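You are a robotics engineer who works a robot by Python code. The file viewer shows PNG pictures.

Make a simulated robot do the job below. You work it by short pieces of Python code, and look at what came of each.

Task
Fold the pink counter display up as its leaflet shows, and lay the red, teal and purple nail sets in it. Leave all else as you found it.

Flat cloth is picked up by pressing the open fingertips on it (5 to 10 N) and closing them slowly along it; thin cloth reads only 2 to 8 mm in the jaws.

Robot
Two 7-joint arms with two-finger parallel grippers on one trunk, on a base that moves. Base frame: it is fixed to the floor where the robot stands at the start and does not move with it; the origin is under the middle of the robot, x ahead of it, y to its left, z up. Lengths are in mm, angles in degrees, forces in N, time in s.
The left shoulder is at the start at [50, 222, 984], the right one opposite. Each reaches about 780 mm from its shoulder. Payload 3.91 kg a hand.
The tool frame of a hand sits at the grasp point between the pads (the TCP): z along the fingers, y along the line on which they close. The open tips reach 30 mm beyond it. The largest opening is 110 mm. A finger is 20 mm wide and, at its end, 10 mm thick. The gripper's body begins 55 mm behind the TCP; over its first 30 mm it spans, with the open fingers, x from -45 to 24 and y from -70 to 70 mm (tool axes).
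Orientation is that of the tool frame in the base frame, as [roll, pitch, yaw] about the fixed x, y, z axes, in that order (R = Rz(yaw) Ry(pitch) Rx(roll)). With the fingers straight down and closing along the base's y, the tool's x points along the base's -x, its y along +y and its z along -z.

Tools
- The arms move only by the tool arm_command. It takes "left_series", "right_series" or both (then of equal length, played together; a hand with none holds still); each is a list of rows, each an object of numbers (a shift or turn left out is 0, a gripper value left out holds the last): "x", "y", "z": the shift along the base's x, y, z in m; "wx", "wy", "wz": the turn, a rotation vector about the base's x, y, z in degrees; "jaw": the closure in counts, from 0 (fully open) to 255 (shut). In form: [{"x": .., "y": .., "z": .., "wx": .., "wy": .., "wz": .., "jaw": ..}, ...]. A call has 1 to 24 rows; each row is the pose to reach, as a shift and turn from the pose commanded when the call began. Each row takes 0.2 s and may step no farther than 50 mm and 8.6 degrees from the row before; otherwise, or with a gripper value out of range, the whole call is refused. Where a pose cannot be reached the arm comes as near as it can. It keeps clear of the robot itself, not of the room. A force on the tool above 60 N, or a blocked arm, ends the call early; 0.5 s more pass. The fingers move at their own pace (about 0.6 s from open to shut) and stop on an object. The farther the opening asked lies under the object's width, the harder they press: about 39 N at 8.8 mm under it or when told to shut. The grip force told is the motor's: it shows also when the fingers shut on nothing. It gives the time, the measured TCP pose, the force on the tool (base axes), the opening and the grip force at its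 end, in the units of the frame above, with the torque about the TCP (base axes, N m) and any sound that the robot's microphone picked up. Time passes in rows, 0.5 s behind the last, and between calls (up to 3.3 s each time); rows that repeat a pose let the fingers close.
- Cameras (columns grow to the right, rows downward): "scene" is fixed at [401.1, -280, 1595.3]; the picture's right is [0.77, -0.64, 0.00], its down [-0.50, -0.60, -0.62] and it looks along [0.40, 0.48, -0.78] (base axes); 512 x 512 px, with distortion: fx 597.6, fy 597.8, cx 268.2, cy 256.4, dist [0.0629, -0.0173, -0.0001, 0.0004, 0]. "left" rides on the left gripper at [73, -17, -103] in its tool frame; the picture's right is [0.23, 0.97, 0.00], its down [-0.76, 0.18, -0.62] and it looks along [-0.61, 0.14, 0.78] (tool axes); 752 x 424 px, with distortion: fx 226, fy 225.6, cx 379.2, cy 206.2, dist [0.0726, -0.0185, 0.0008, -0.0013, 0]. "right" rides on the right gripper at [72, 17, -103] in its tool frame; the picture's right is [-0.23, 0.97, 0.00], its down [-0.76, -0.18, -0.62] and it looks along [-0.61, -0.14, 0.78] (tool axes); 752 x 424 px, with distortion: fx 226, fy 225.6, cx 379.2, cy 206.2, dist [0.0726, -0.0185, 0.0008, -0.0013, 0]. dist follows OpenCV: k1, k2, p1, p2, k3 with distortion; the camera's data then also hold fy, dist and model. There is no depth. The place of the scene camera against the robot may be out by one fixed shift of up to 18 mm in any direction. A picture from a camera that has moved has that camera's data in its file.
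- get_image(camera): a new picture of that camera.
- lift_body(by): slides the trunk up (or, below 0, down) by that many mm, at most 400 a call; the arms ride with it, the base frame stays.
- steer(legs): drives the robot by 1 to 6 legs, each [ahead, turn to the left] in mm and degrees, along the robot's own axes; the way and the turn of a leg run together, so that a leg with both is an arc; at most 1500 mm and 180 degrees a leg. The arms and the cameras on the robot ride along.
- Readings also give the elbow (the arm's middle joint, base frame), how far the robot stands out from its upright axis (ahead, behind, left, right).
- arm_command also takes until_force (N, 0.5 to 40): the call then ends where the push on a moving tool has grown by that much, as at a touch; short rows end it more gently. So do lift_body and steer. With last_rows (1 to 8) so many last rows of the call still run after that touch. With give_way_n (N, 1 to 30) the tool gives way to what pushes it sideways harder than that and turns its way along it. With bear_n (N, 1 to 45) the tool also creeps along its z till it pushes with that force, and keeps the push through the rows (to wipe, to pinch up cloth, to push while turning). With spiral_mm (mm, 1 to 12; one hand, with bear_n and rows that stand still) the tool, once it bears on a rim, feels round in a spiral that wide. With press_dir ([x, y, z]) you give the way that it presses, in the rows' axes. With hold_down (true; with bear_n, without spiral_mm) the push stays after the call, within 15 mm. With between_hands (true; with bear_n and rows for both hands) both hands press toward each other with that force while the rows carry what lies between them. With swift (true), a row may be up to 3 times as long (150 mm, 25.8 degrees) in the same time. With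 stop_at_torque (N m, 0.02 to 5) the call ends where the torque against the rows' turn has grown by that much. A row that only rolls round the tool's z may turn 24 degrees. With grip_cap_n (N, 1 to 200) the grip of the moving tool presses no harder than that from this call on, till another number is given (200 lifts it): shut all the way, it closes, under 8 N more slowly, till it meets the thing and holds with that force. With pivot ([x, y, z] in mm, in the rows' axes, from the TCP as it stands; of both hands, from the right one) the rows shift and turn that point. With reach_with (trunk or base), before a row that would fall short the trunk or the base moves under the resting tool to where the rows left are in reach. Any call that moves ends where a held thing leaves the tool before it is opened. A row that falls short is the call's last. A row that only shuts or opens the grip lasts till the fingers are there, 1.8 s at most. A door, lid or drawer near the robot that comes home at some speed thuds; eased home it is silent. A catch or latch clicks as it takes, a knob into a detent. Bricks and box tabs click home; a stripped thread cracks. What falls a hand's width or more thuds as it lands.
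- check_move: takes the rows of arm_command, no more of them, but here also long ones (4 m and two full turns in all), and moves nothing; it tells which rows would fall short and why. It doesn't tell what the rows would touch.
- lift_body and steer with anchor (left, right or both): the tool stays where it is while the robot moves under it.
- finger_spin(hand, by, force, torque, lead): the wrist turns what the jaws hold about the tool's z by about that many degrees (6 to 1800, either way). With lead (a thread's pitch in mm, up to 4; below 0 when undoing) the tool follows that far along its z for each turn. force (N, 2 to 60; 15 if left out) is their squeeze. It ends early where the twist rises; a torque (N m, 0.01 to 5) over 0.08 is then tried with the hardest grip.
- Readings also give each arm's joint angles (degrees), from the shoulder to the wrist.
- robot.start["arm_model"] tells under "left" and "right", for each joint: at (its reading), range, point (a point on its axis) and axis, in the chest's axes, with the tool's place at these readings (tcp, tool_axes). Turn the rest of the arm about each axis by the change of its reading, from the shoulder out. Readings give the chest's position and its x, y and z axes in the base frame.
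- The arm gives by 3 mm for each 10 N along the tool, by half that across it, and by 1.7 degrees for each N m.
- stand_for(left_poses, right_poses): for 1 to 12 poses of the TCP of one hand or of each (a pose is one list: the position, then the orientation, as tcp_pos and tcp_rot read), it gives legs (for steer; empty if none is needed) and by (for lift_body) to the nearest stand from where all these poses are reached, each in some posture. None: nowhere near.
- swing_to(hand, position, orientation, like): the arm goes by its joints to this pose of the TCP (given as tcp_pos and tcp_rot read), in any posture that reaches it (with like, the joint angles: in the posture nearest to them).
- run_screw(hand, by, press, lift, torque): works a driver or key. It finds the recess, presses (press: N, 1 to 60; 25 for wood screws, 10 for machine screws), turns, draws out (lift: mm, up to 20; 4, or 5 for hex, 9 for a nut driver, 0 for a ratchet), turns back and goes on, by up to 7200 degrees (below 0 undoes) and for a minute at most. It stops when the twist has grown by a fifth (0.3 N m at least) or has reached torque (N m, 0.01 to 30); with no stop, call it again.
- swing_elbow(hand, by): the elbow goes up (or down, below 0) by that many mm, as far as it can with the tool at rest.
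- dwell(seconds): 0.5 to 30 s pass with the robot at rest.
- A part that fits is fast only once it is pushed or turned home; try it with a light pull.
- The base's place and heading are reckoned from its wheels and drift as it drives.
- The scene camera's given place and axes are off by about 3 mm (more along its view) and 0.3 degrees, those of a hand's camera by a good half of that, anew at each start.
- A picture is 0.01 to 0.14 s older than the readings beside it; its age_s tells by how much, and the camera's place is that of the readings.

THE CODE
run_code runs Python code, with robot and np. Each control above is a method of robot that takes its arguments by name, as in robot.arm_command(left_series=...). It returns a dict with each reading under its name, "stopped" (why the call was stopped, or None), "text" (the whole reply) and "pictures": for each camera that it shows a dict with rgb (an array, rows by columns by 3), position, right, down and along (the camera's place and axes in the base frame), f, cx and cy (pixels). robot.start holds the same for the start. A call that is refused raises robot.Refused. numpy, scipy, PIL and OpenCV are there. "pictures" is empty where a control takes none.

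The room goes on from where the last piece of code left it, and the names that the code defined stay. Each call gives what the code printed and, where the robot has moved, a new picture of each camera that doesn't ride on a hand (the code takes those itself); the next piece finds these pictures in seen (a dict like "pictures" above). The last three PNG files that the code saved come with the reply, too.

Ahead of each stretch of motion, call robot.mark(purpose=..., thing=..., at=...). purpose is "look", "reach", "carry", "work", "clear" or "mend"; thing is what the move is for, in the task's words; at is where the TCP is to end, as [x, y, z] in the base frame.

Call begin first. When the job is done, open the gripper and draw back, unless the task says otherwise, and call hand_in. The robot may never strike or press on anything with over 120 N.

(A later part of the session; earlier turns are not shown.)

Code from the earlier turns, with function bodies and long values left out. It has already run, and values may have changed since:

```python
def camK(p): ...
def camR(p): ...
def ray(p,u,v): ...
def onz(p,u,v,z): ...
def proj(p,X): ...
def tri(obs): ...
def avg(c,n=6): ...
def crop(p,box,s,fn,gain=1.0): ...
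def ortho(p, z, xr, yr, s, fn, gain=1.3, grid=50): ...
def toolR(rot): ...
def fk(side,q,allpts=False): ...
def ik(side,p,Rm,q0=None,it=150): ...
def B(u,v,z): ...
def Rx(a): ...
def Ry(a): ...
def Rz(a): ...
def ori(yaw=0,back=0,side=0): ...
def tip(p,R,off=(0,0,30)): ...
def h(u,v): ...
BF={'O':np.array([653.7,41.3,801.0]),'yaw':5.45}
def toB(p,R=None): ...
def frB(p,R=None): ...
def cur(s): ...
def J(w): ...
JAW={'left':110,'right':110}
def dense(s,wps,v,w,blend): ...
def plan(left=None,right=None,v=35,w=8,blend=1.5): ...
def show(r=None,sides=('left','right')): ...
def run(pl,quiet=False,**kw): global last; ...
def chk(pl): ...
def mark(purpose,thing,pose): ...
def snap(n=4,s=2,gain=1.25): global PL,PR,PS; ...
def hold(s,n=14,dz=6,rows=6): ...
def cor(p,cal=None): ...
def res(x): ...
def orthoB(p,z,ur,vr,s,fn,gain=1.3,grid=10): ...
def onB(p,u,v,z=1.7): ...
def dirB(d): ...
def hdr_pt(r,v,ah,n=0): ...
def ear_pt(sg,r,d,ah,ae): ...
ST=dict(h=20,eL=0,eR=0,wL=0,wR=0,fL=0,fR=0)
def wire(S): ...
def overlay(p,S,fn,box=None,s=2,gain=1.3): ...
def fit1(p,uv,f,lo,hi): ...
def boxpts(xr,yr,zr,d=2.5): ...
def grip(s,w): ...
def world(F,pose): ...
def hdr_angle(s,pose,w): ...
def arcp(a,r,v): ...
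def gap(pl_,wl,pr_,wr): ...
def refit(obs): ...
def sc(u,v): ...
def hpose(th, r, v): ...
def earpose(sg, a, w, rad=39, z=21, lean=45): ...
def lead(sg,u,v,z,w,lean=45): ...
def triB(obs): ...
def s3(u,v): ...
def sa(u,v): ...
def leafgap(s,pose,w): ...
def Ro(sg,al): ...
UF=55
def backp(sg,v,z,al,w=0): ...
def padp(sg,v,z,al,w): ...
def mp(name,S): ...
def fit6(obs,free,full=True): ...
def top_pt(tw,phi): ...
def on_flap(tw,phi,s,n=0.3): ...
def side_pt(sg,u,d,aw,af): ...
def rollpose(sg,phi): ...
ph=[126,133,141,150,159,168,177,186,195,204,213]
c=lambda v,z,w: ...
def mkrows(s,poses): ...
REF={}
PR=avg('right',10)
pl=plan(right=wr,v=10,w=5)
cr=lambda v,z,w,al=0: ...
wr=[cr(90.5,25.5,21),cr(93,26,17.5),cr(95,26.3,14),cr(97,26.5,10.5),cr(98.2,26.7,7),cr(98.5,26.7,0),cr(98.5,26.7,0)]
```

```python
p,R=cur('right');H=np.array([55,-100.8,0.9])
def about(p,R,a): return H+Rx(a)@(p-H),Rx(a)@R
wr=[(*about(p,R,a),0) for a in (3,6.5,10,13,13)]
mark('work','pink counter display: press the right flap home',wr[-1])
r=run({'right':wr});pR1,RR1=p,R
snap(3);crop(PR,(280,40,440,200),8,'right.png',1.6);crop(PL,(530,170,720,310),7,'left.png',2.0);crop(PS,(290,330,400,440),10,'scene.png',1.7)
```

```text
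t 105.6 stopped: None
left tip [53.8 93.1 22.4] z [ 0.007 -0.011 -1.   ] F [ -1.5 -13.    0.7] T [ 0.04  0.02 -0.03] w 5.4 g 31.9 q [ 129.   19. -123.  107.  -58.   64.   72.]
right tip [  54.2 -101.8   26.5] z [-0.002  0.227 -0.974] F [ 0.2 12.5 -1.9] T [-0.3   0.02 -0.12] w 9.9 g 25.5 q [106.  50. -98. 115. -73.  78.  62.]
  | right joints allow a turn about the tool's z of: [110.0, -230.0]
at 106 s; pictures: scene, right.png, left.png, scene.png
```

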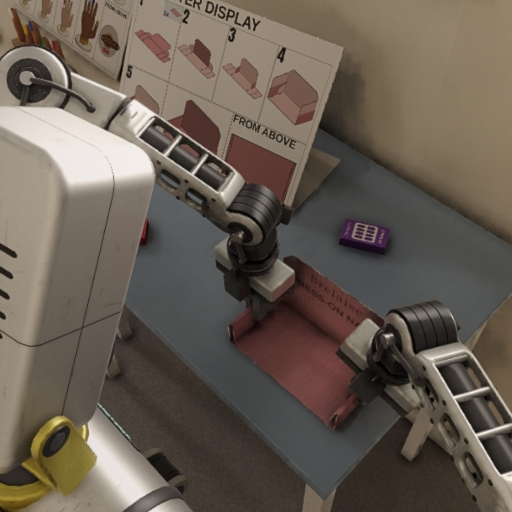

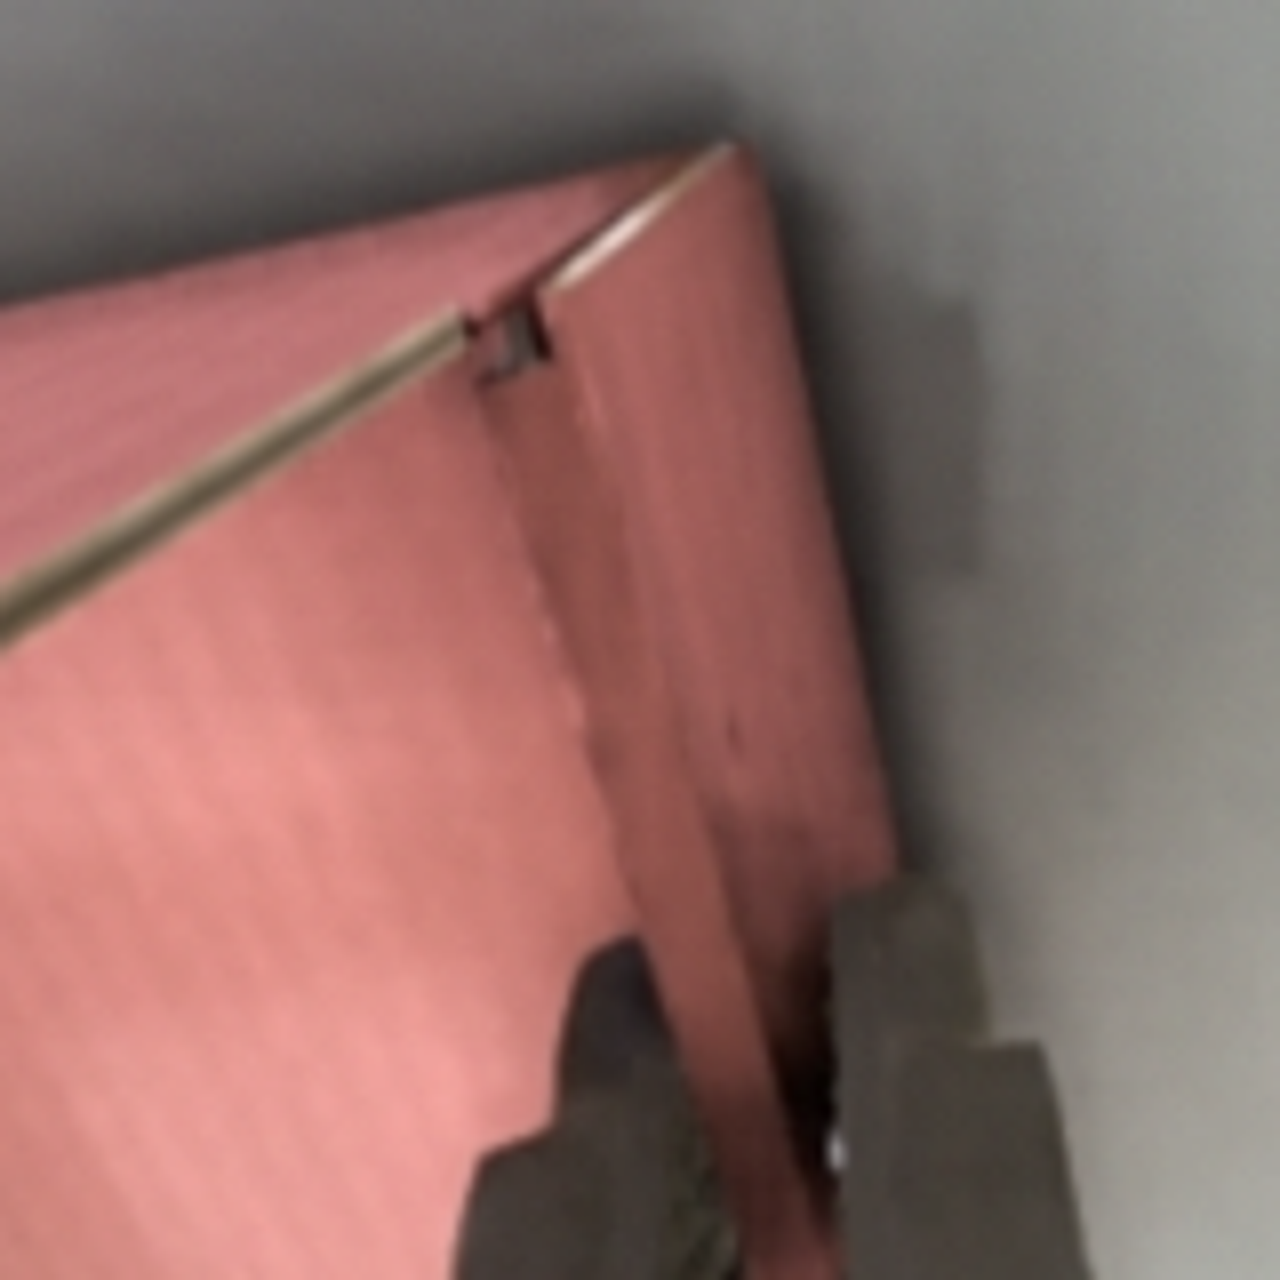

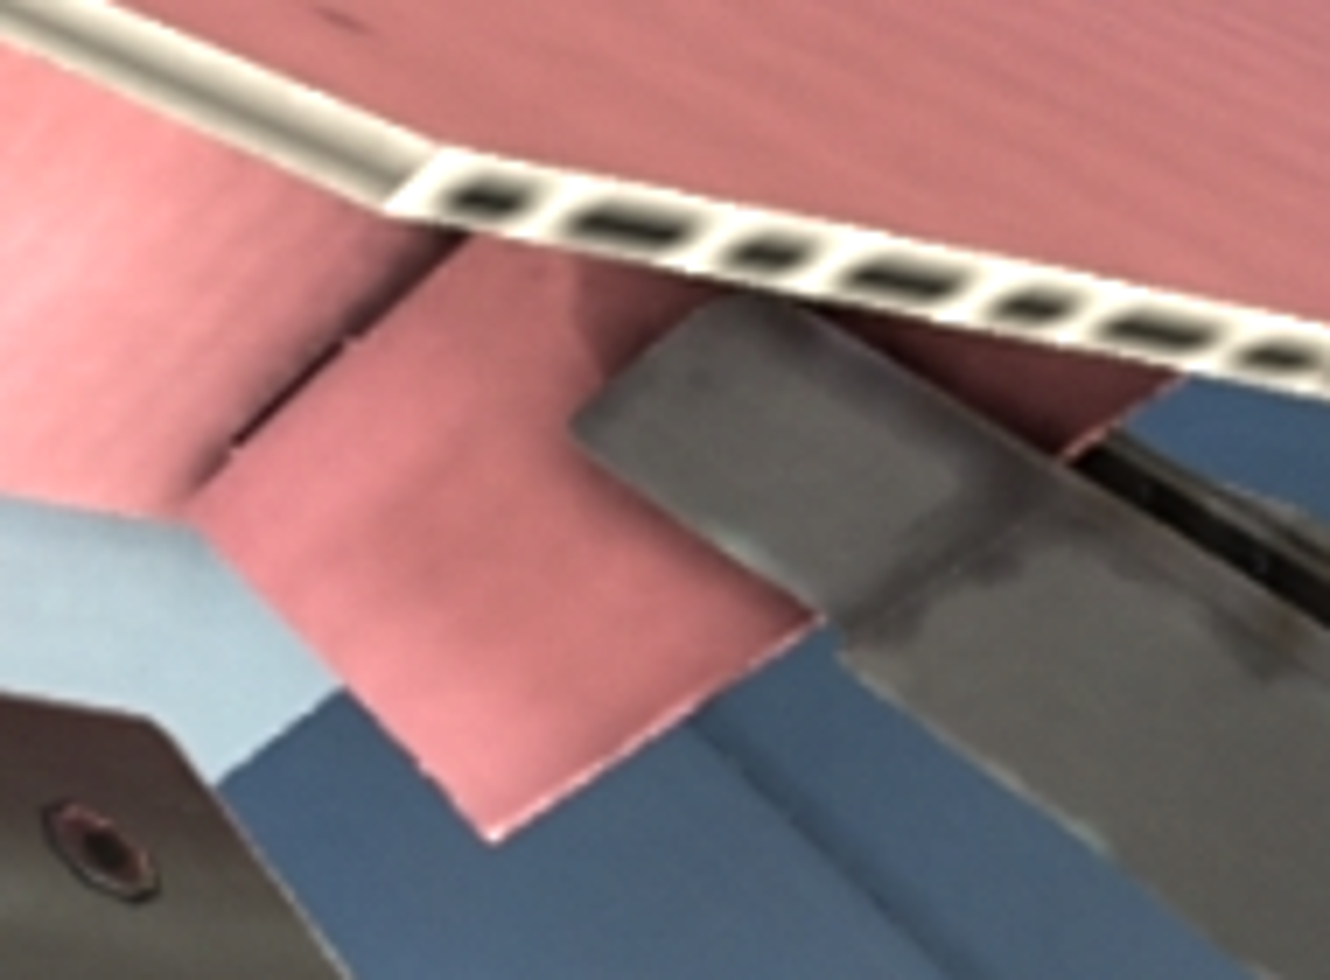

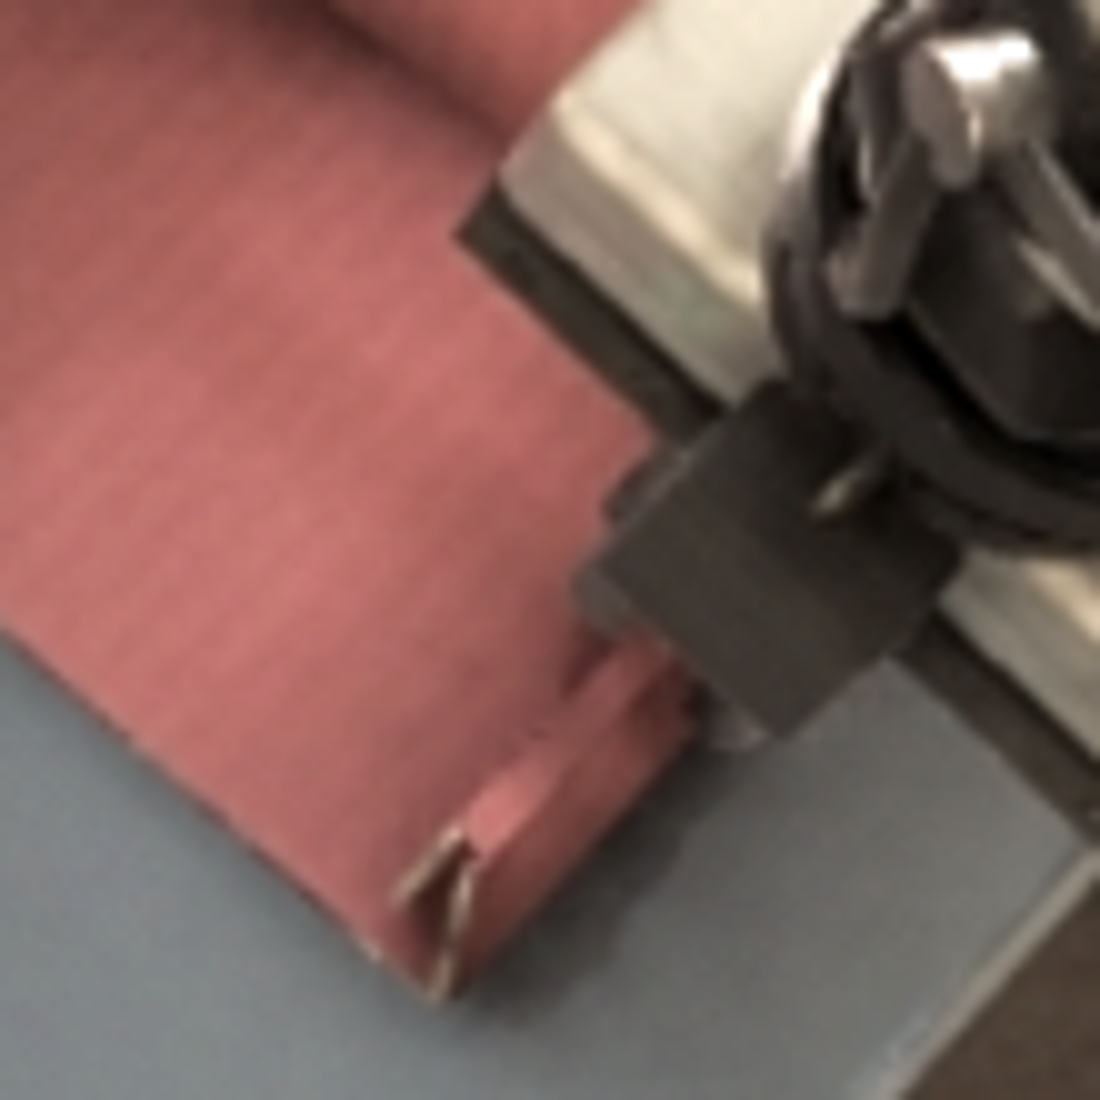

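```python
REF['right']=about(pR1,RR1,13)
t0=pR1+RR1@[0,0,30]
wr=[(*tip(t0+[0,dv,dz],Rx(a)@RR1),0) for a,dv,dz in ((12,-1,0),(9.5,1.5,0),(7,1.5,0),(4.5,1.2,0),(2,1,0),(0,0.8,0),(0,0.8,0))]
mark('work','pink counter display: press the right flap home',wr[-1])
r=run({'right':wr},grip_cap_n=36);REF={}
snap(3);crop(PR,(280,40,440,200),8,'right.png',1.6);crop(PL,(530,170,720,310),7,'left.png',2.0);crop(PS,(290,330,400,440),10,'scene.png',1.7)
```

```text
t 107.2 stopped: None
left tip [54.8 98.4 22. ] z [ 0.003 -0.004 -1.   ] F [-0.1  0.2  1.3] T [-0.01  0.02 -0.13] w 5.4 g 31.2 q [ 129.   19. -124.  108.  -58.   64.   71.]
right tip [ 55.4 -98.4  27.5] z [-0.005  0.004 -1.   ] F [ 0.2  0.2 -1.3] T [-0.14 -0.    0.02] w 5.3 g 38.8 q [ 109.   41. -100.  112.  -76.   86.   69.]
  | right joints allow a turn about the tool's z of: [120.0, -240.0]
at 107 s; pictures: scene, right.png, left.png, scene.png
```

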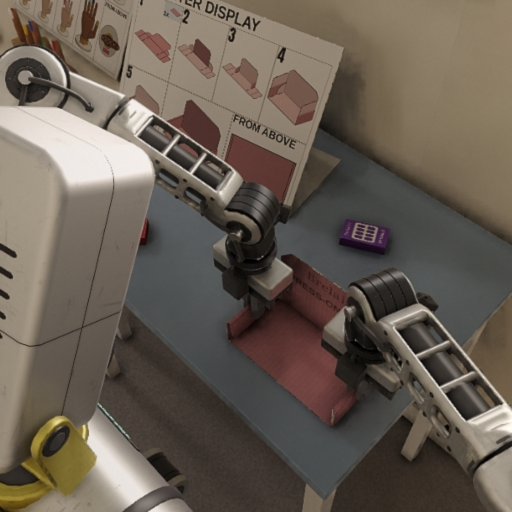

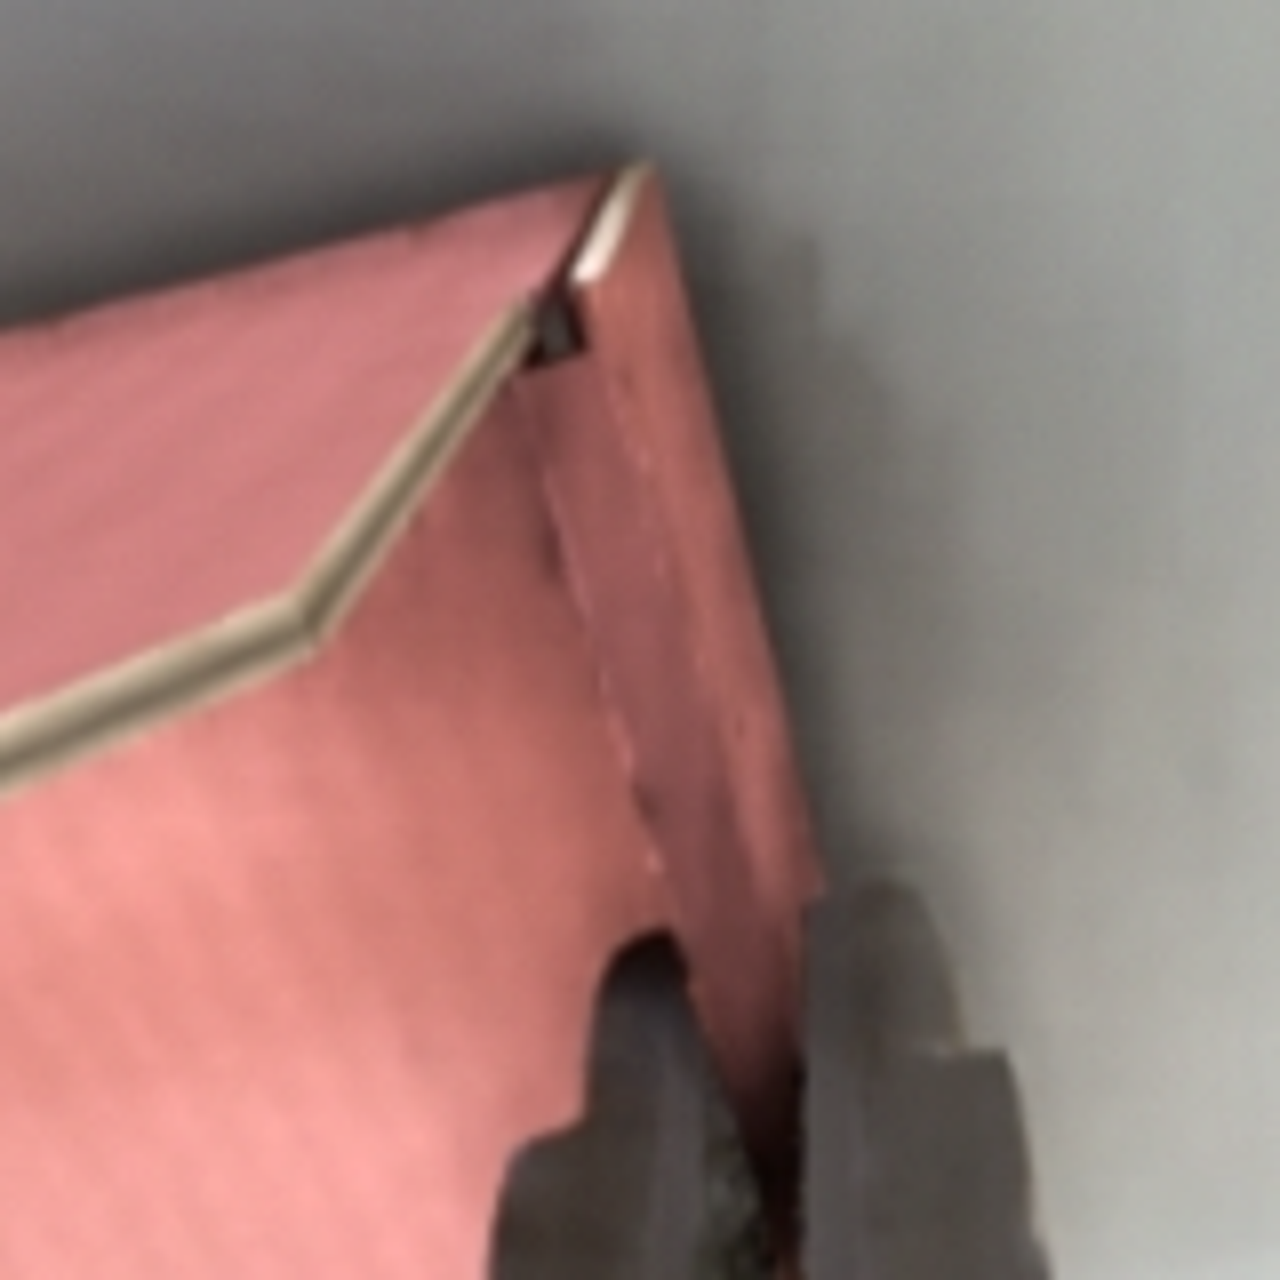

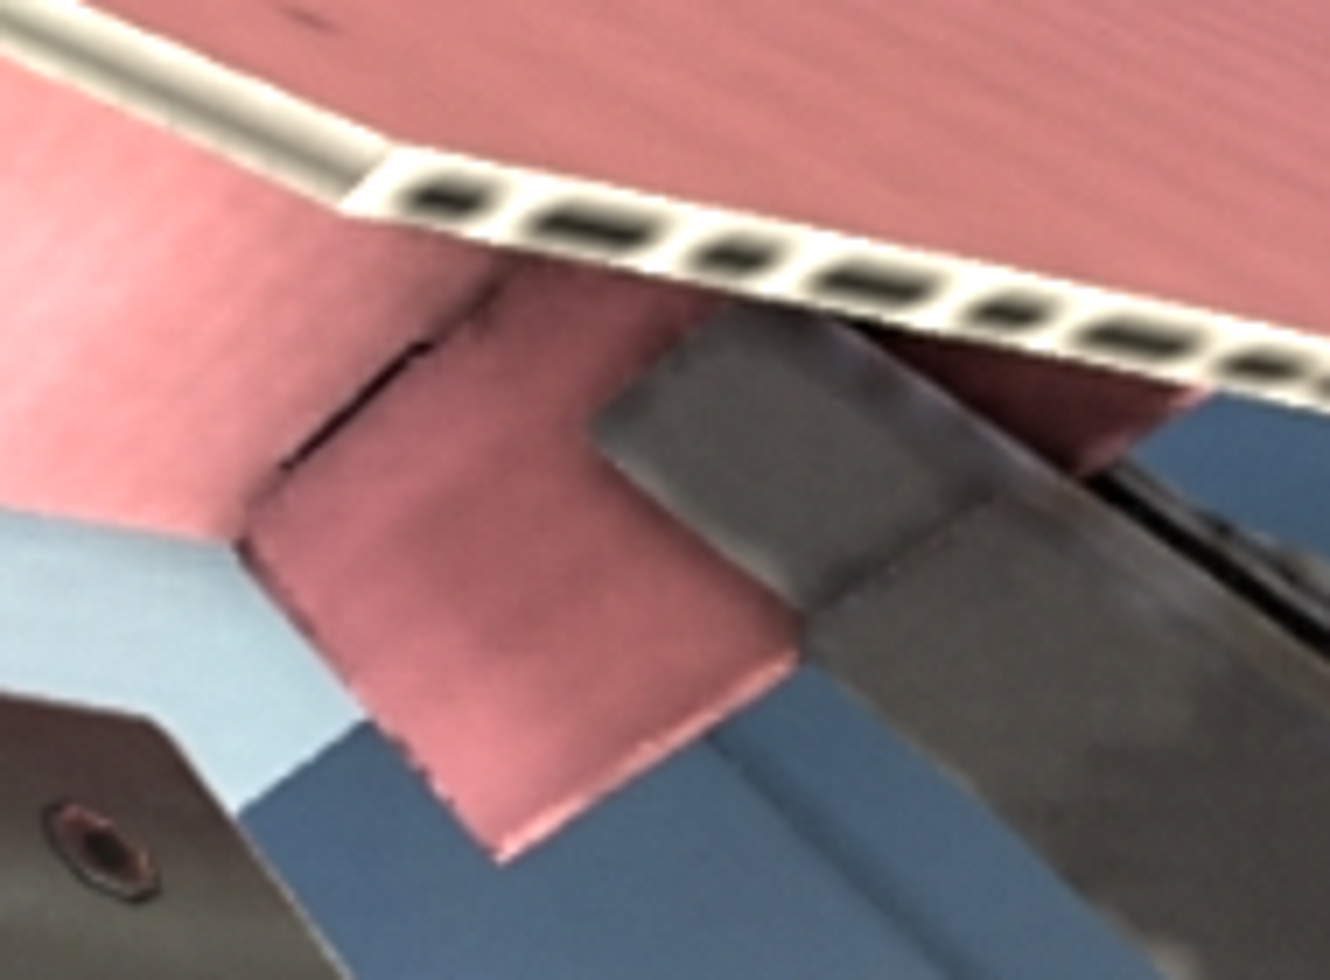

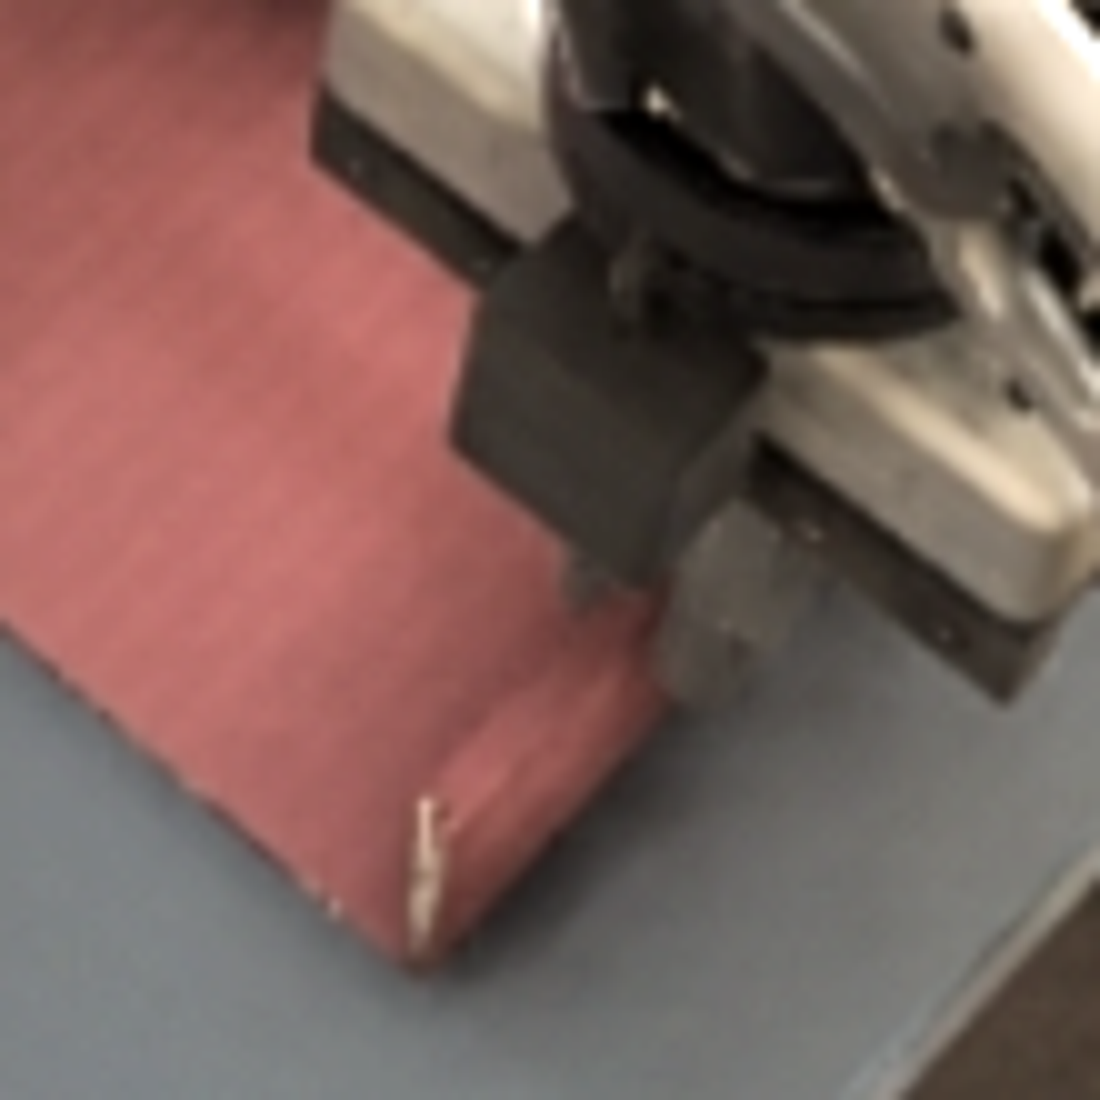

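```python
p,R=cur('right')
mark('work','pink counter display: press the right tabs into their slots',(p-[0,0,4],R))
run({'right':[(p-[0,0,z],R,0) for z in (1,2.5,4.5,6,7.5,7.5)]},grip_cap_n=8)
A=avg('left',3);crop(A,(530,170,720,310),7,'a.png',2.0)
p,R=cur('right')
mark('work','pink counter display: check the right tabs hold',(p,R))
run({'right':[(p,R,15),(p,R,15)]})
snap(4);crop(A,(530,170,720,310),7,'a.png',2.0);crop(PR,(280,40,440,200),8,'right.png',1.6);crop(PL,(530,170,720,310),7,'left.png',2.0)
```

```text
t 108.4 stopped: None
left tip [54.7 98.3 22. ] z [ 0.003 -0.004 -1.   ] F [ 0.4 -0.2  1.4] T [ 0.02  0.05 -0.06] w 5.4 g 30.9 q [ 129.   19. -124.  108.  -58.   64.   71.]
right tip [ 55.1 -99.   25. ] z [-0.002  0.005 -1.   ] F [ 0.6 -1.6  9.4] T [-0.04  0.06  0.05] w 6.0 g 10.8 q [ 109.   41. -100.  112.  -76.   86.   69.]
  | right joints allow a turn about the tool's z of: [120.0, -240.0]
t 110.0 stopped: None
left tip [54.6 98.2 22. ] z [ 0.003 -0.003 -1.   ] F [-0.5  0.3  0.9] T [-0.    0.04 -0.03] w 5.4 g 31.7 q [ 129.   19. -124.  108.  -58.   64.   72.]
right tip [ 54.9 -99.   24.7] z [ 0.     0.005 -1.   ] F [0.3 0.2 0.1] T [ 0.01 -0.02 -0.01] w 15.1 g 0.0 q [ 109.   41. -100.  113.  -76.   86.   69.]
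  | left_mean force: [-0.1, 0.08, 1.01]
  | right_mean force: [0.09, 0.08, -0.09]
  | right joints allow a turn about the tool's z of: [120.0, -240.0]
at 110 s; pictures: scene, a.png, right.png, left.png
```

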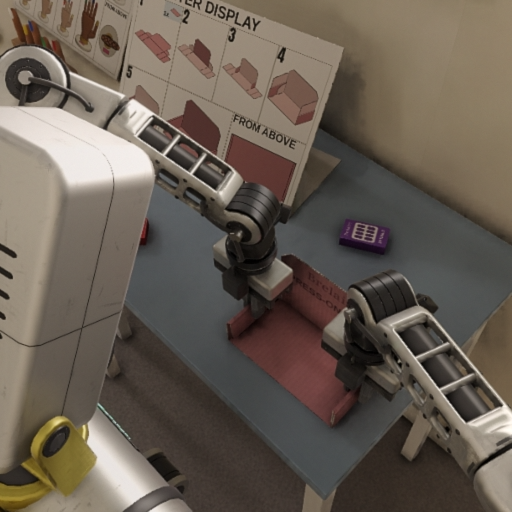

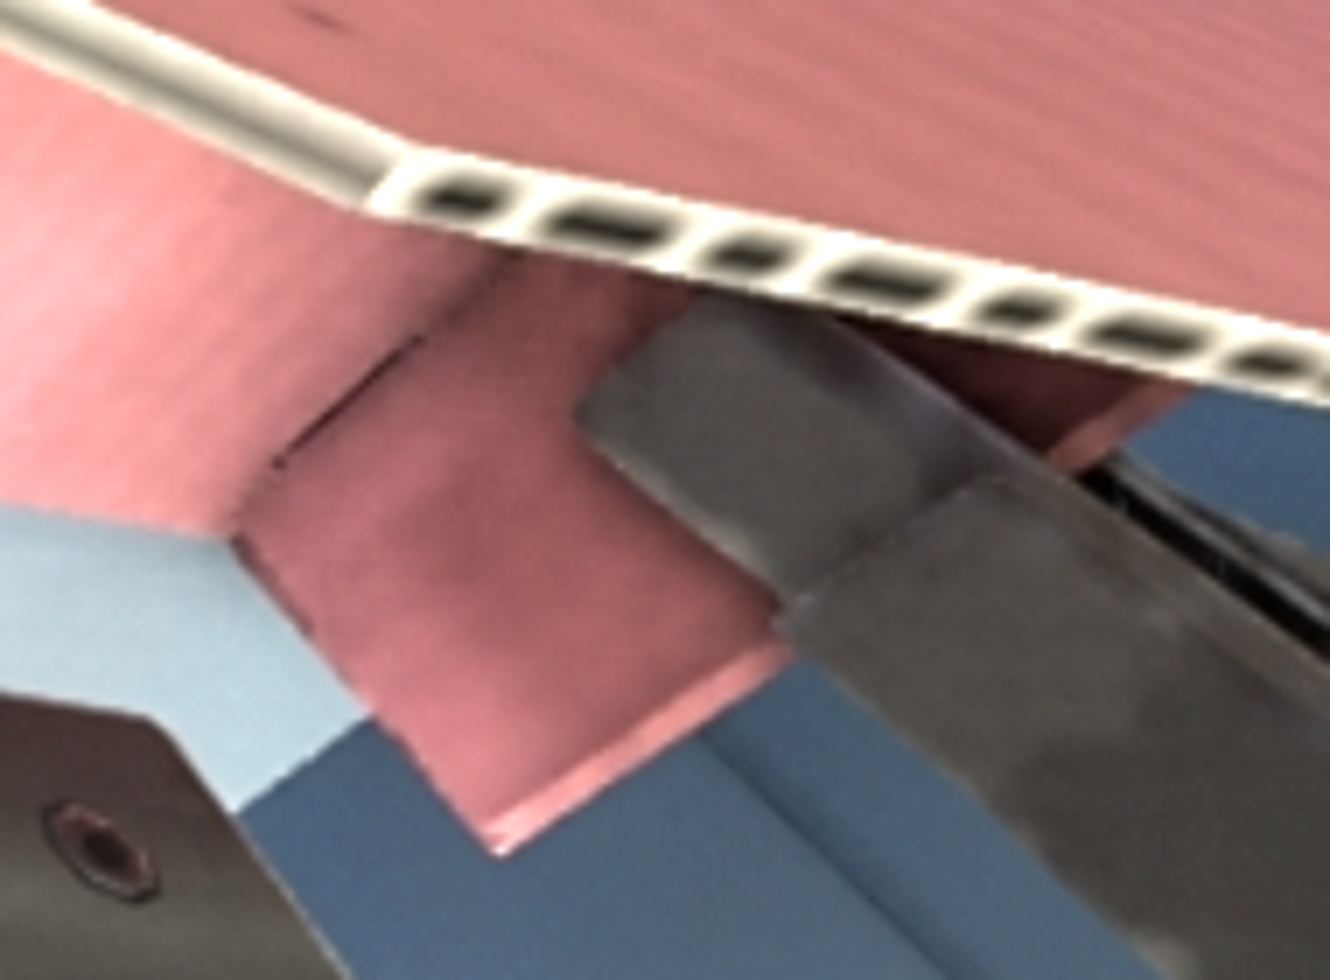

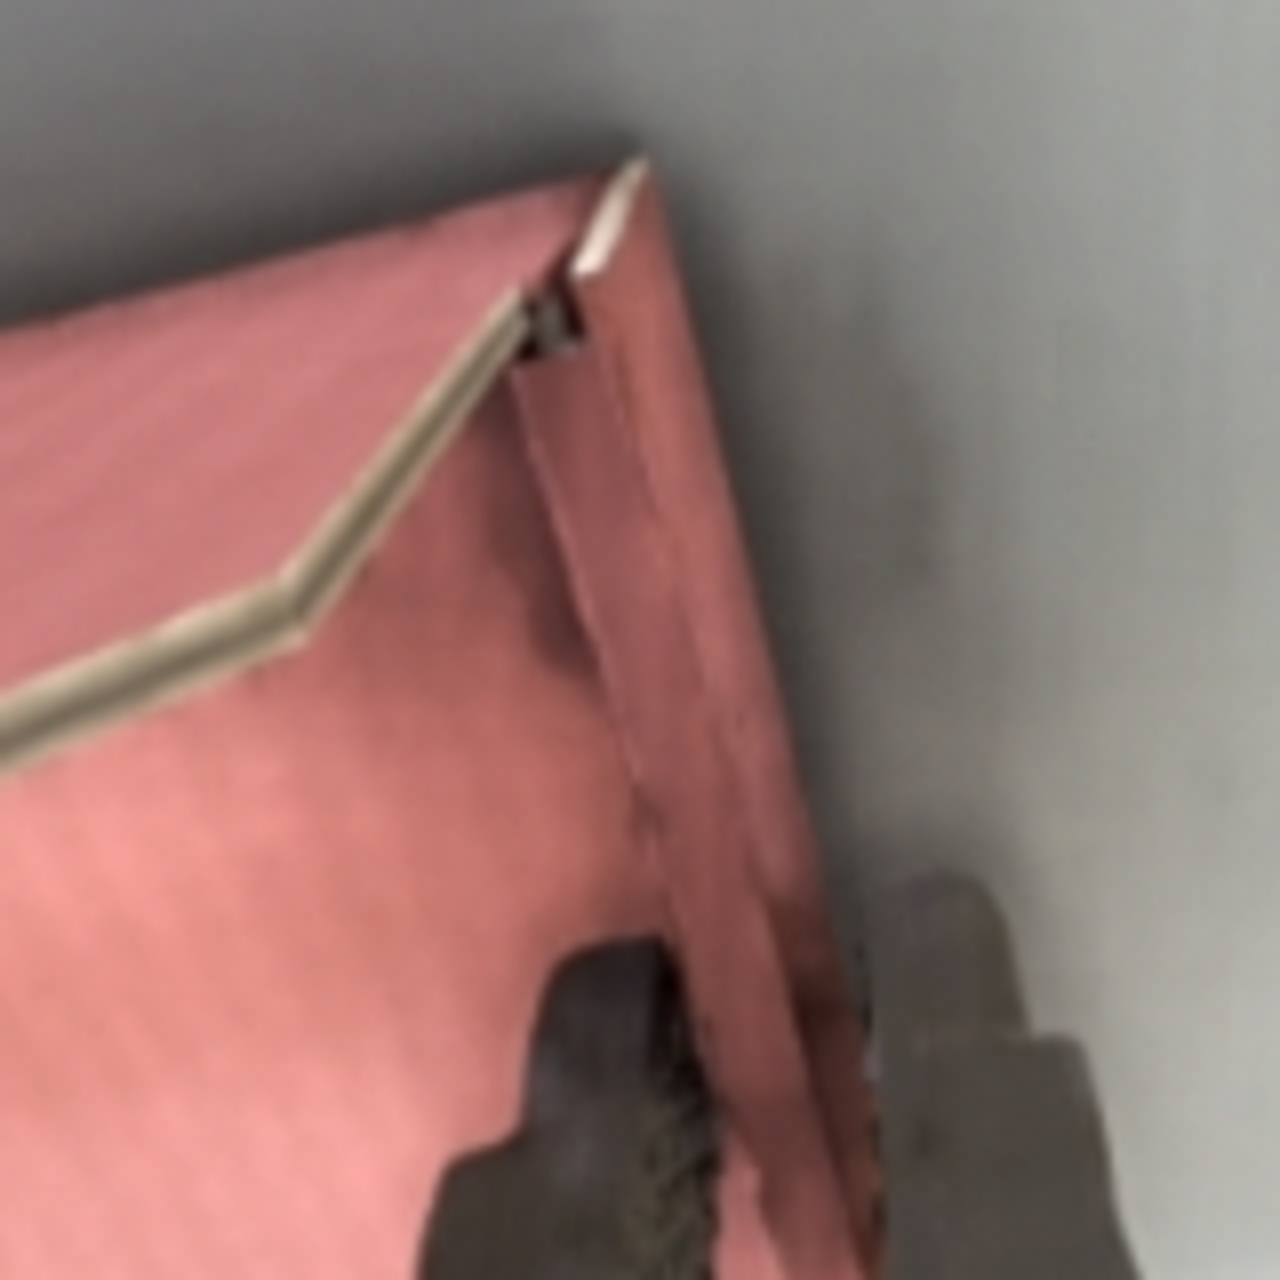

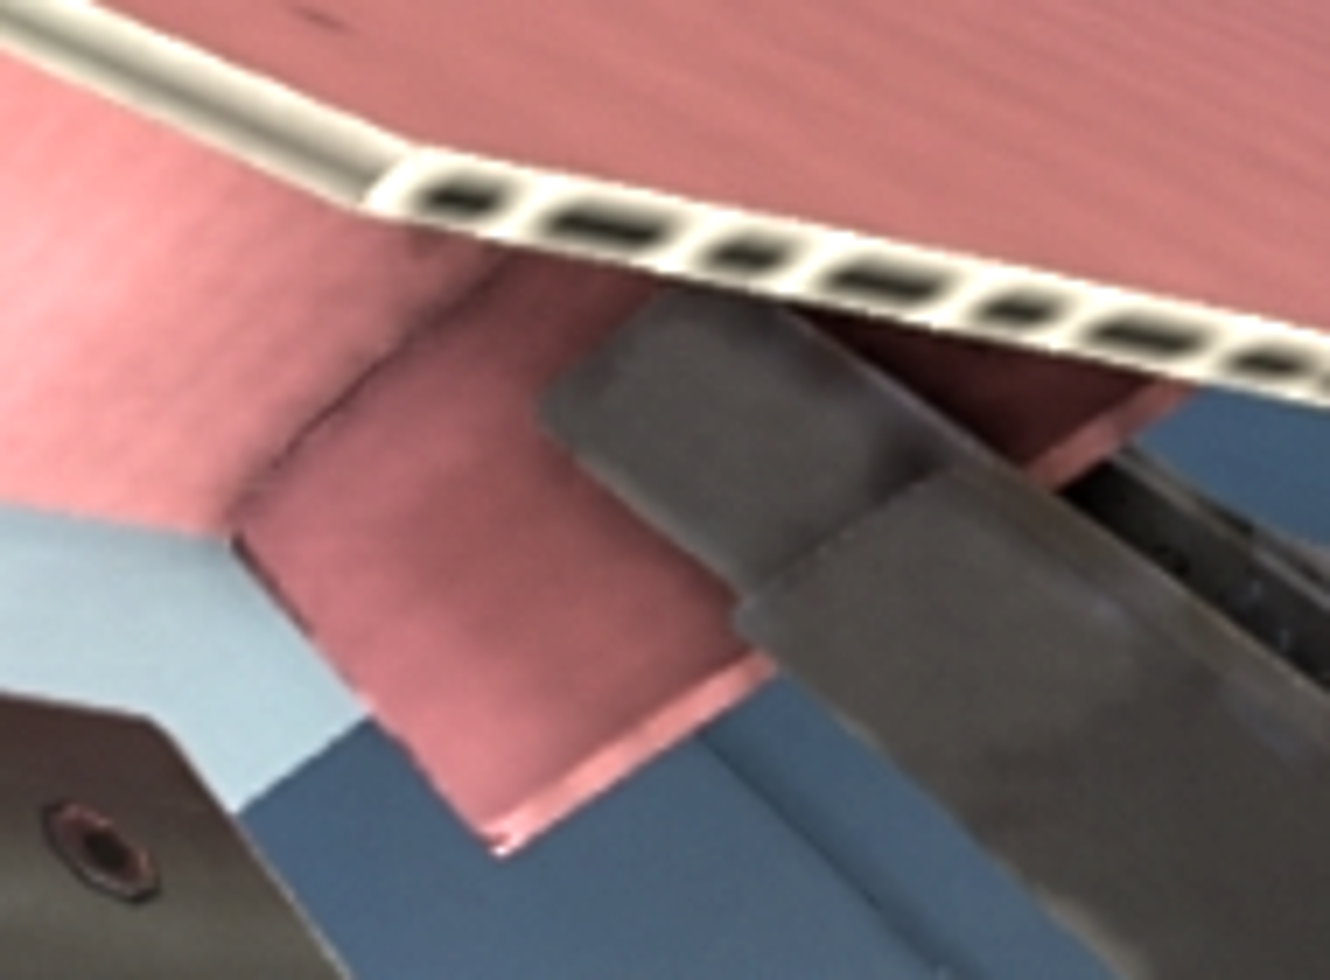

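```python
import inspect
show()
snap(3)
print(BF, JAW, REF)
```

```text
t 110.0 stopped: None
left tip [54.6 98.2 22. ] z [ 0.003 -0.003 -1.   ] F [-0.5  0.3  0.9] T [-0.    0.04 -0.03] w 5.4 g 31.7 q [ 129.   19. -124.  108.  -58.   64.   72.]
right tip [ 54.9 -99.   24.7] z [ 0.     0.005 -1.   ] F [0.3 0.2 0.1] T [ 0.01 -0.02 -0.01] w 15.1 g 0.0 q [ 109.   41. -100.  113.  -76.   86.   69.]
  | left_mean force: [-0.1, 0.08, 1.01]
  | right_mean force: [0.09, 0.08, -0.09]
  | right joints allow a turn about the tool's z of: [120.0, -240.0]
{'O': array([657.582505  ,  11.16828225, 801.        ]), 'yaw': np.float64(7.187109035795195)} {'left': 0, 'right': 15} {}
at 110 s; pictures: left.png, right.png, scene.png
```

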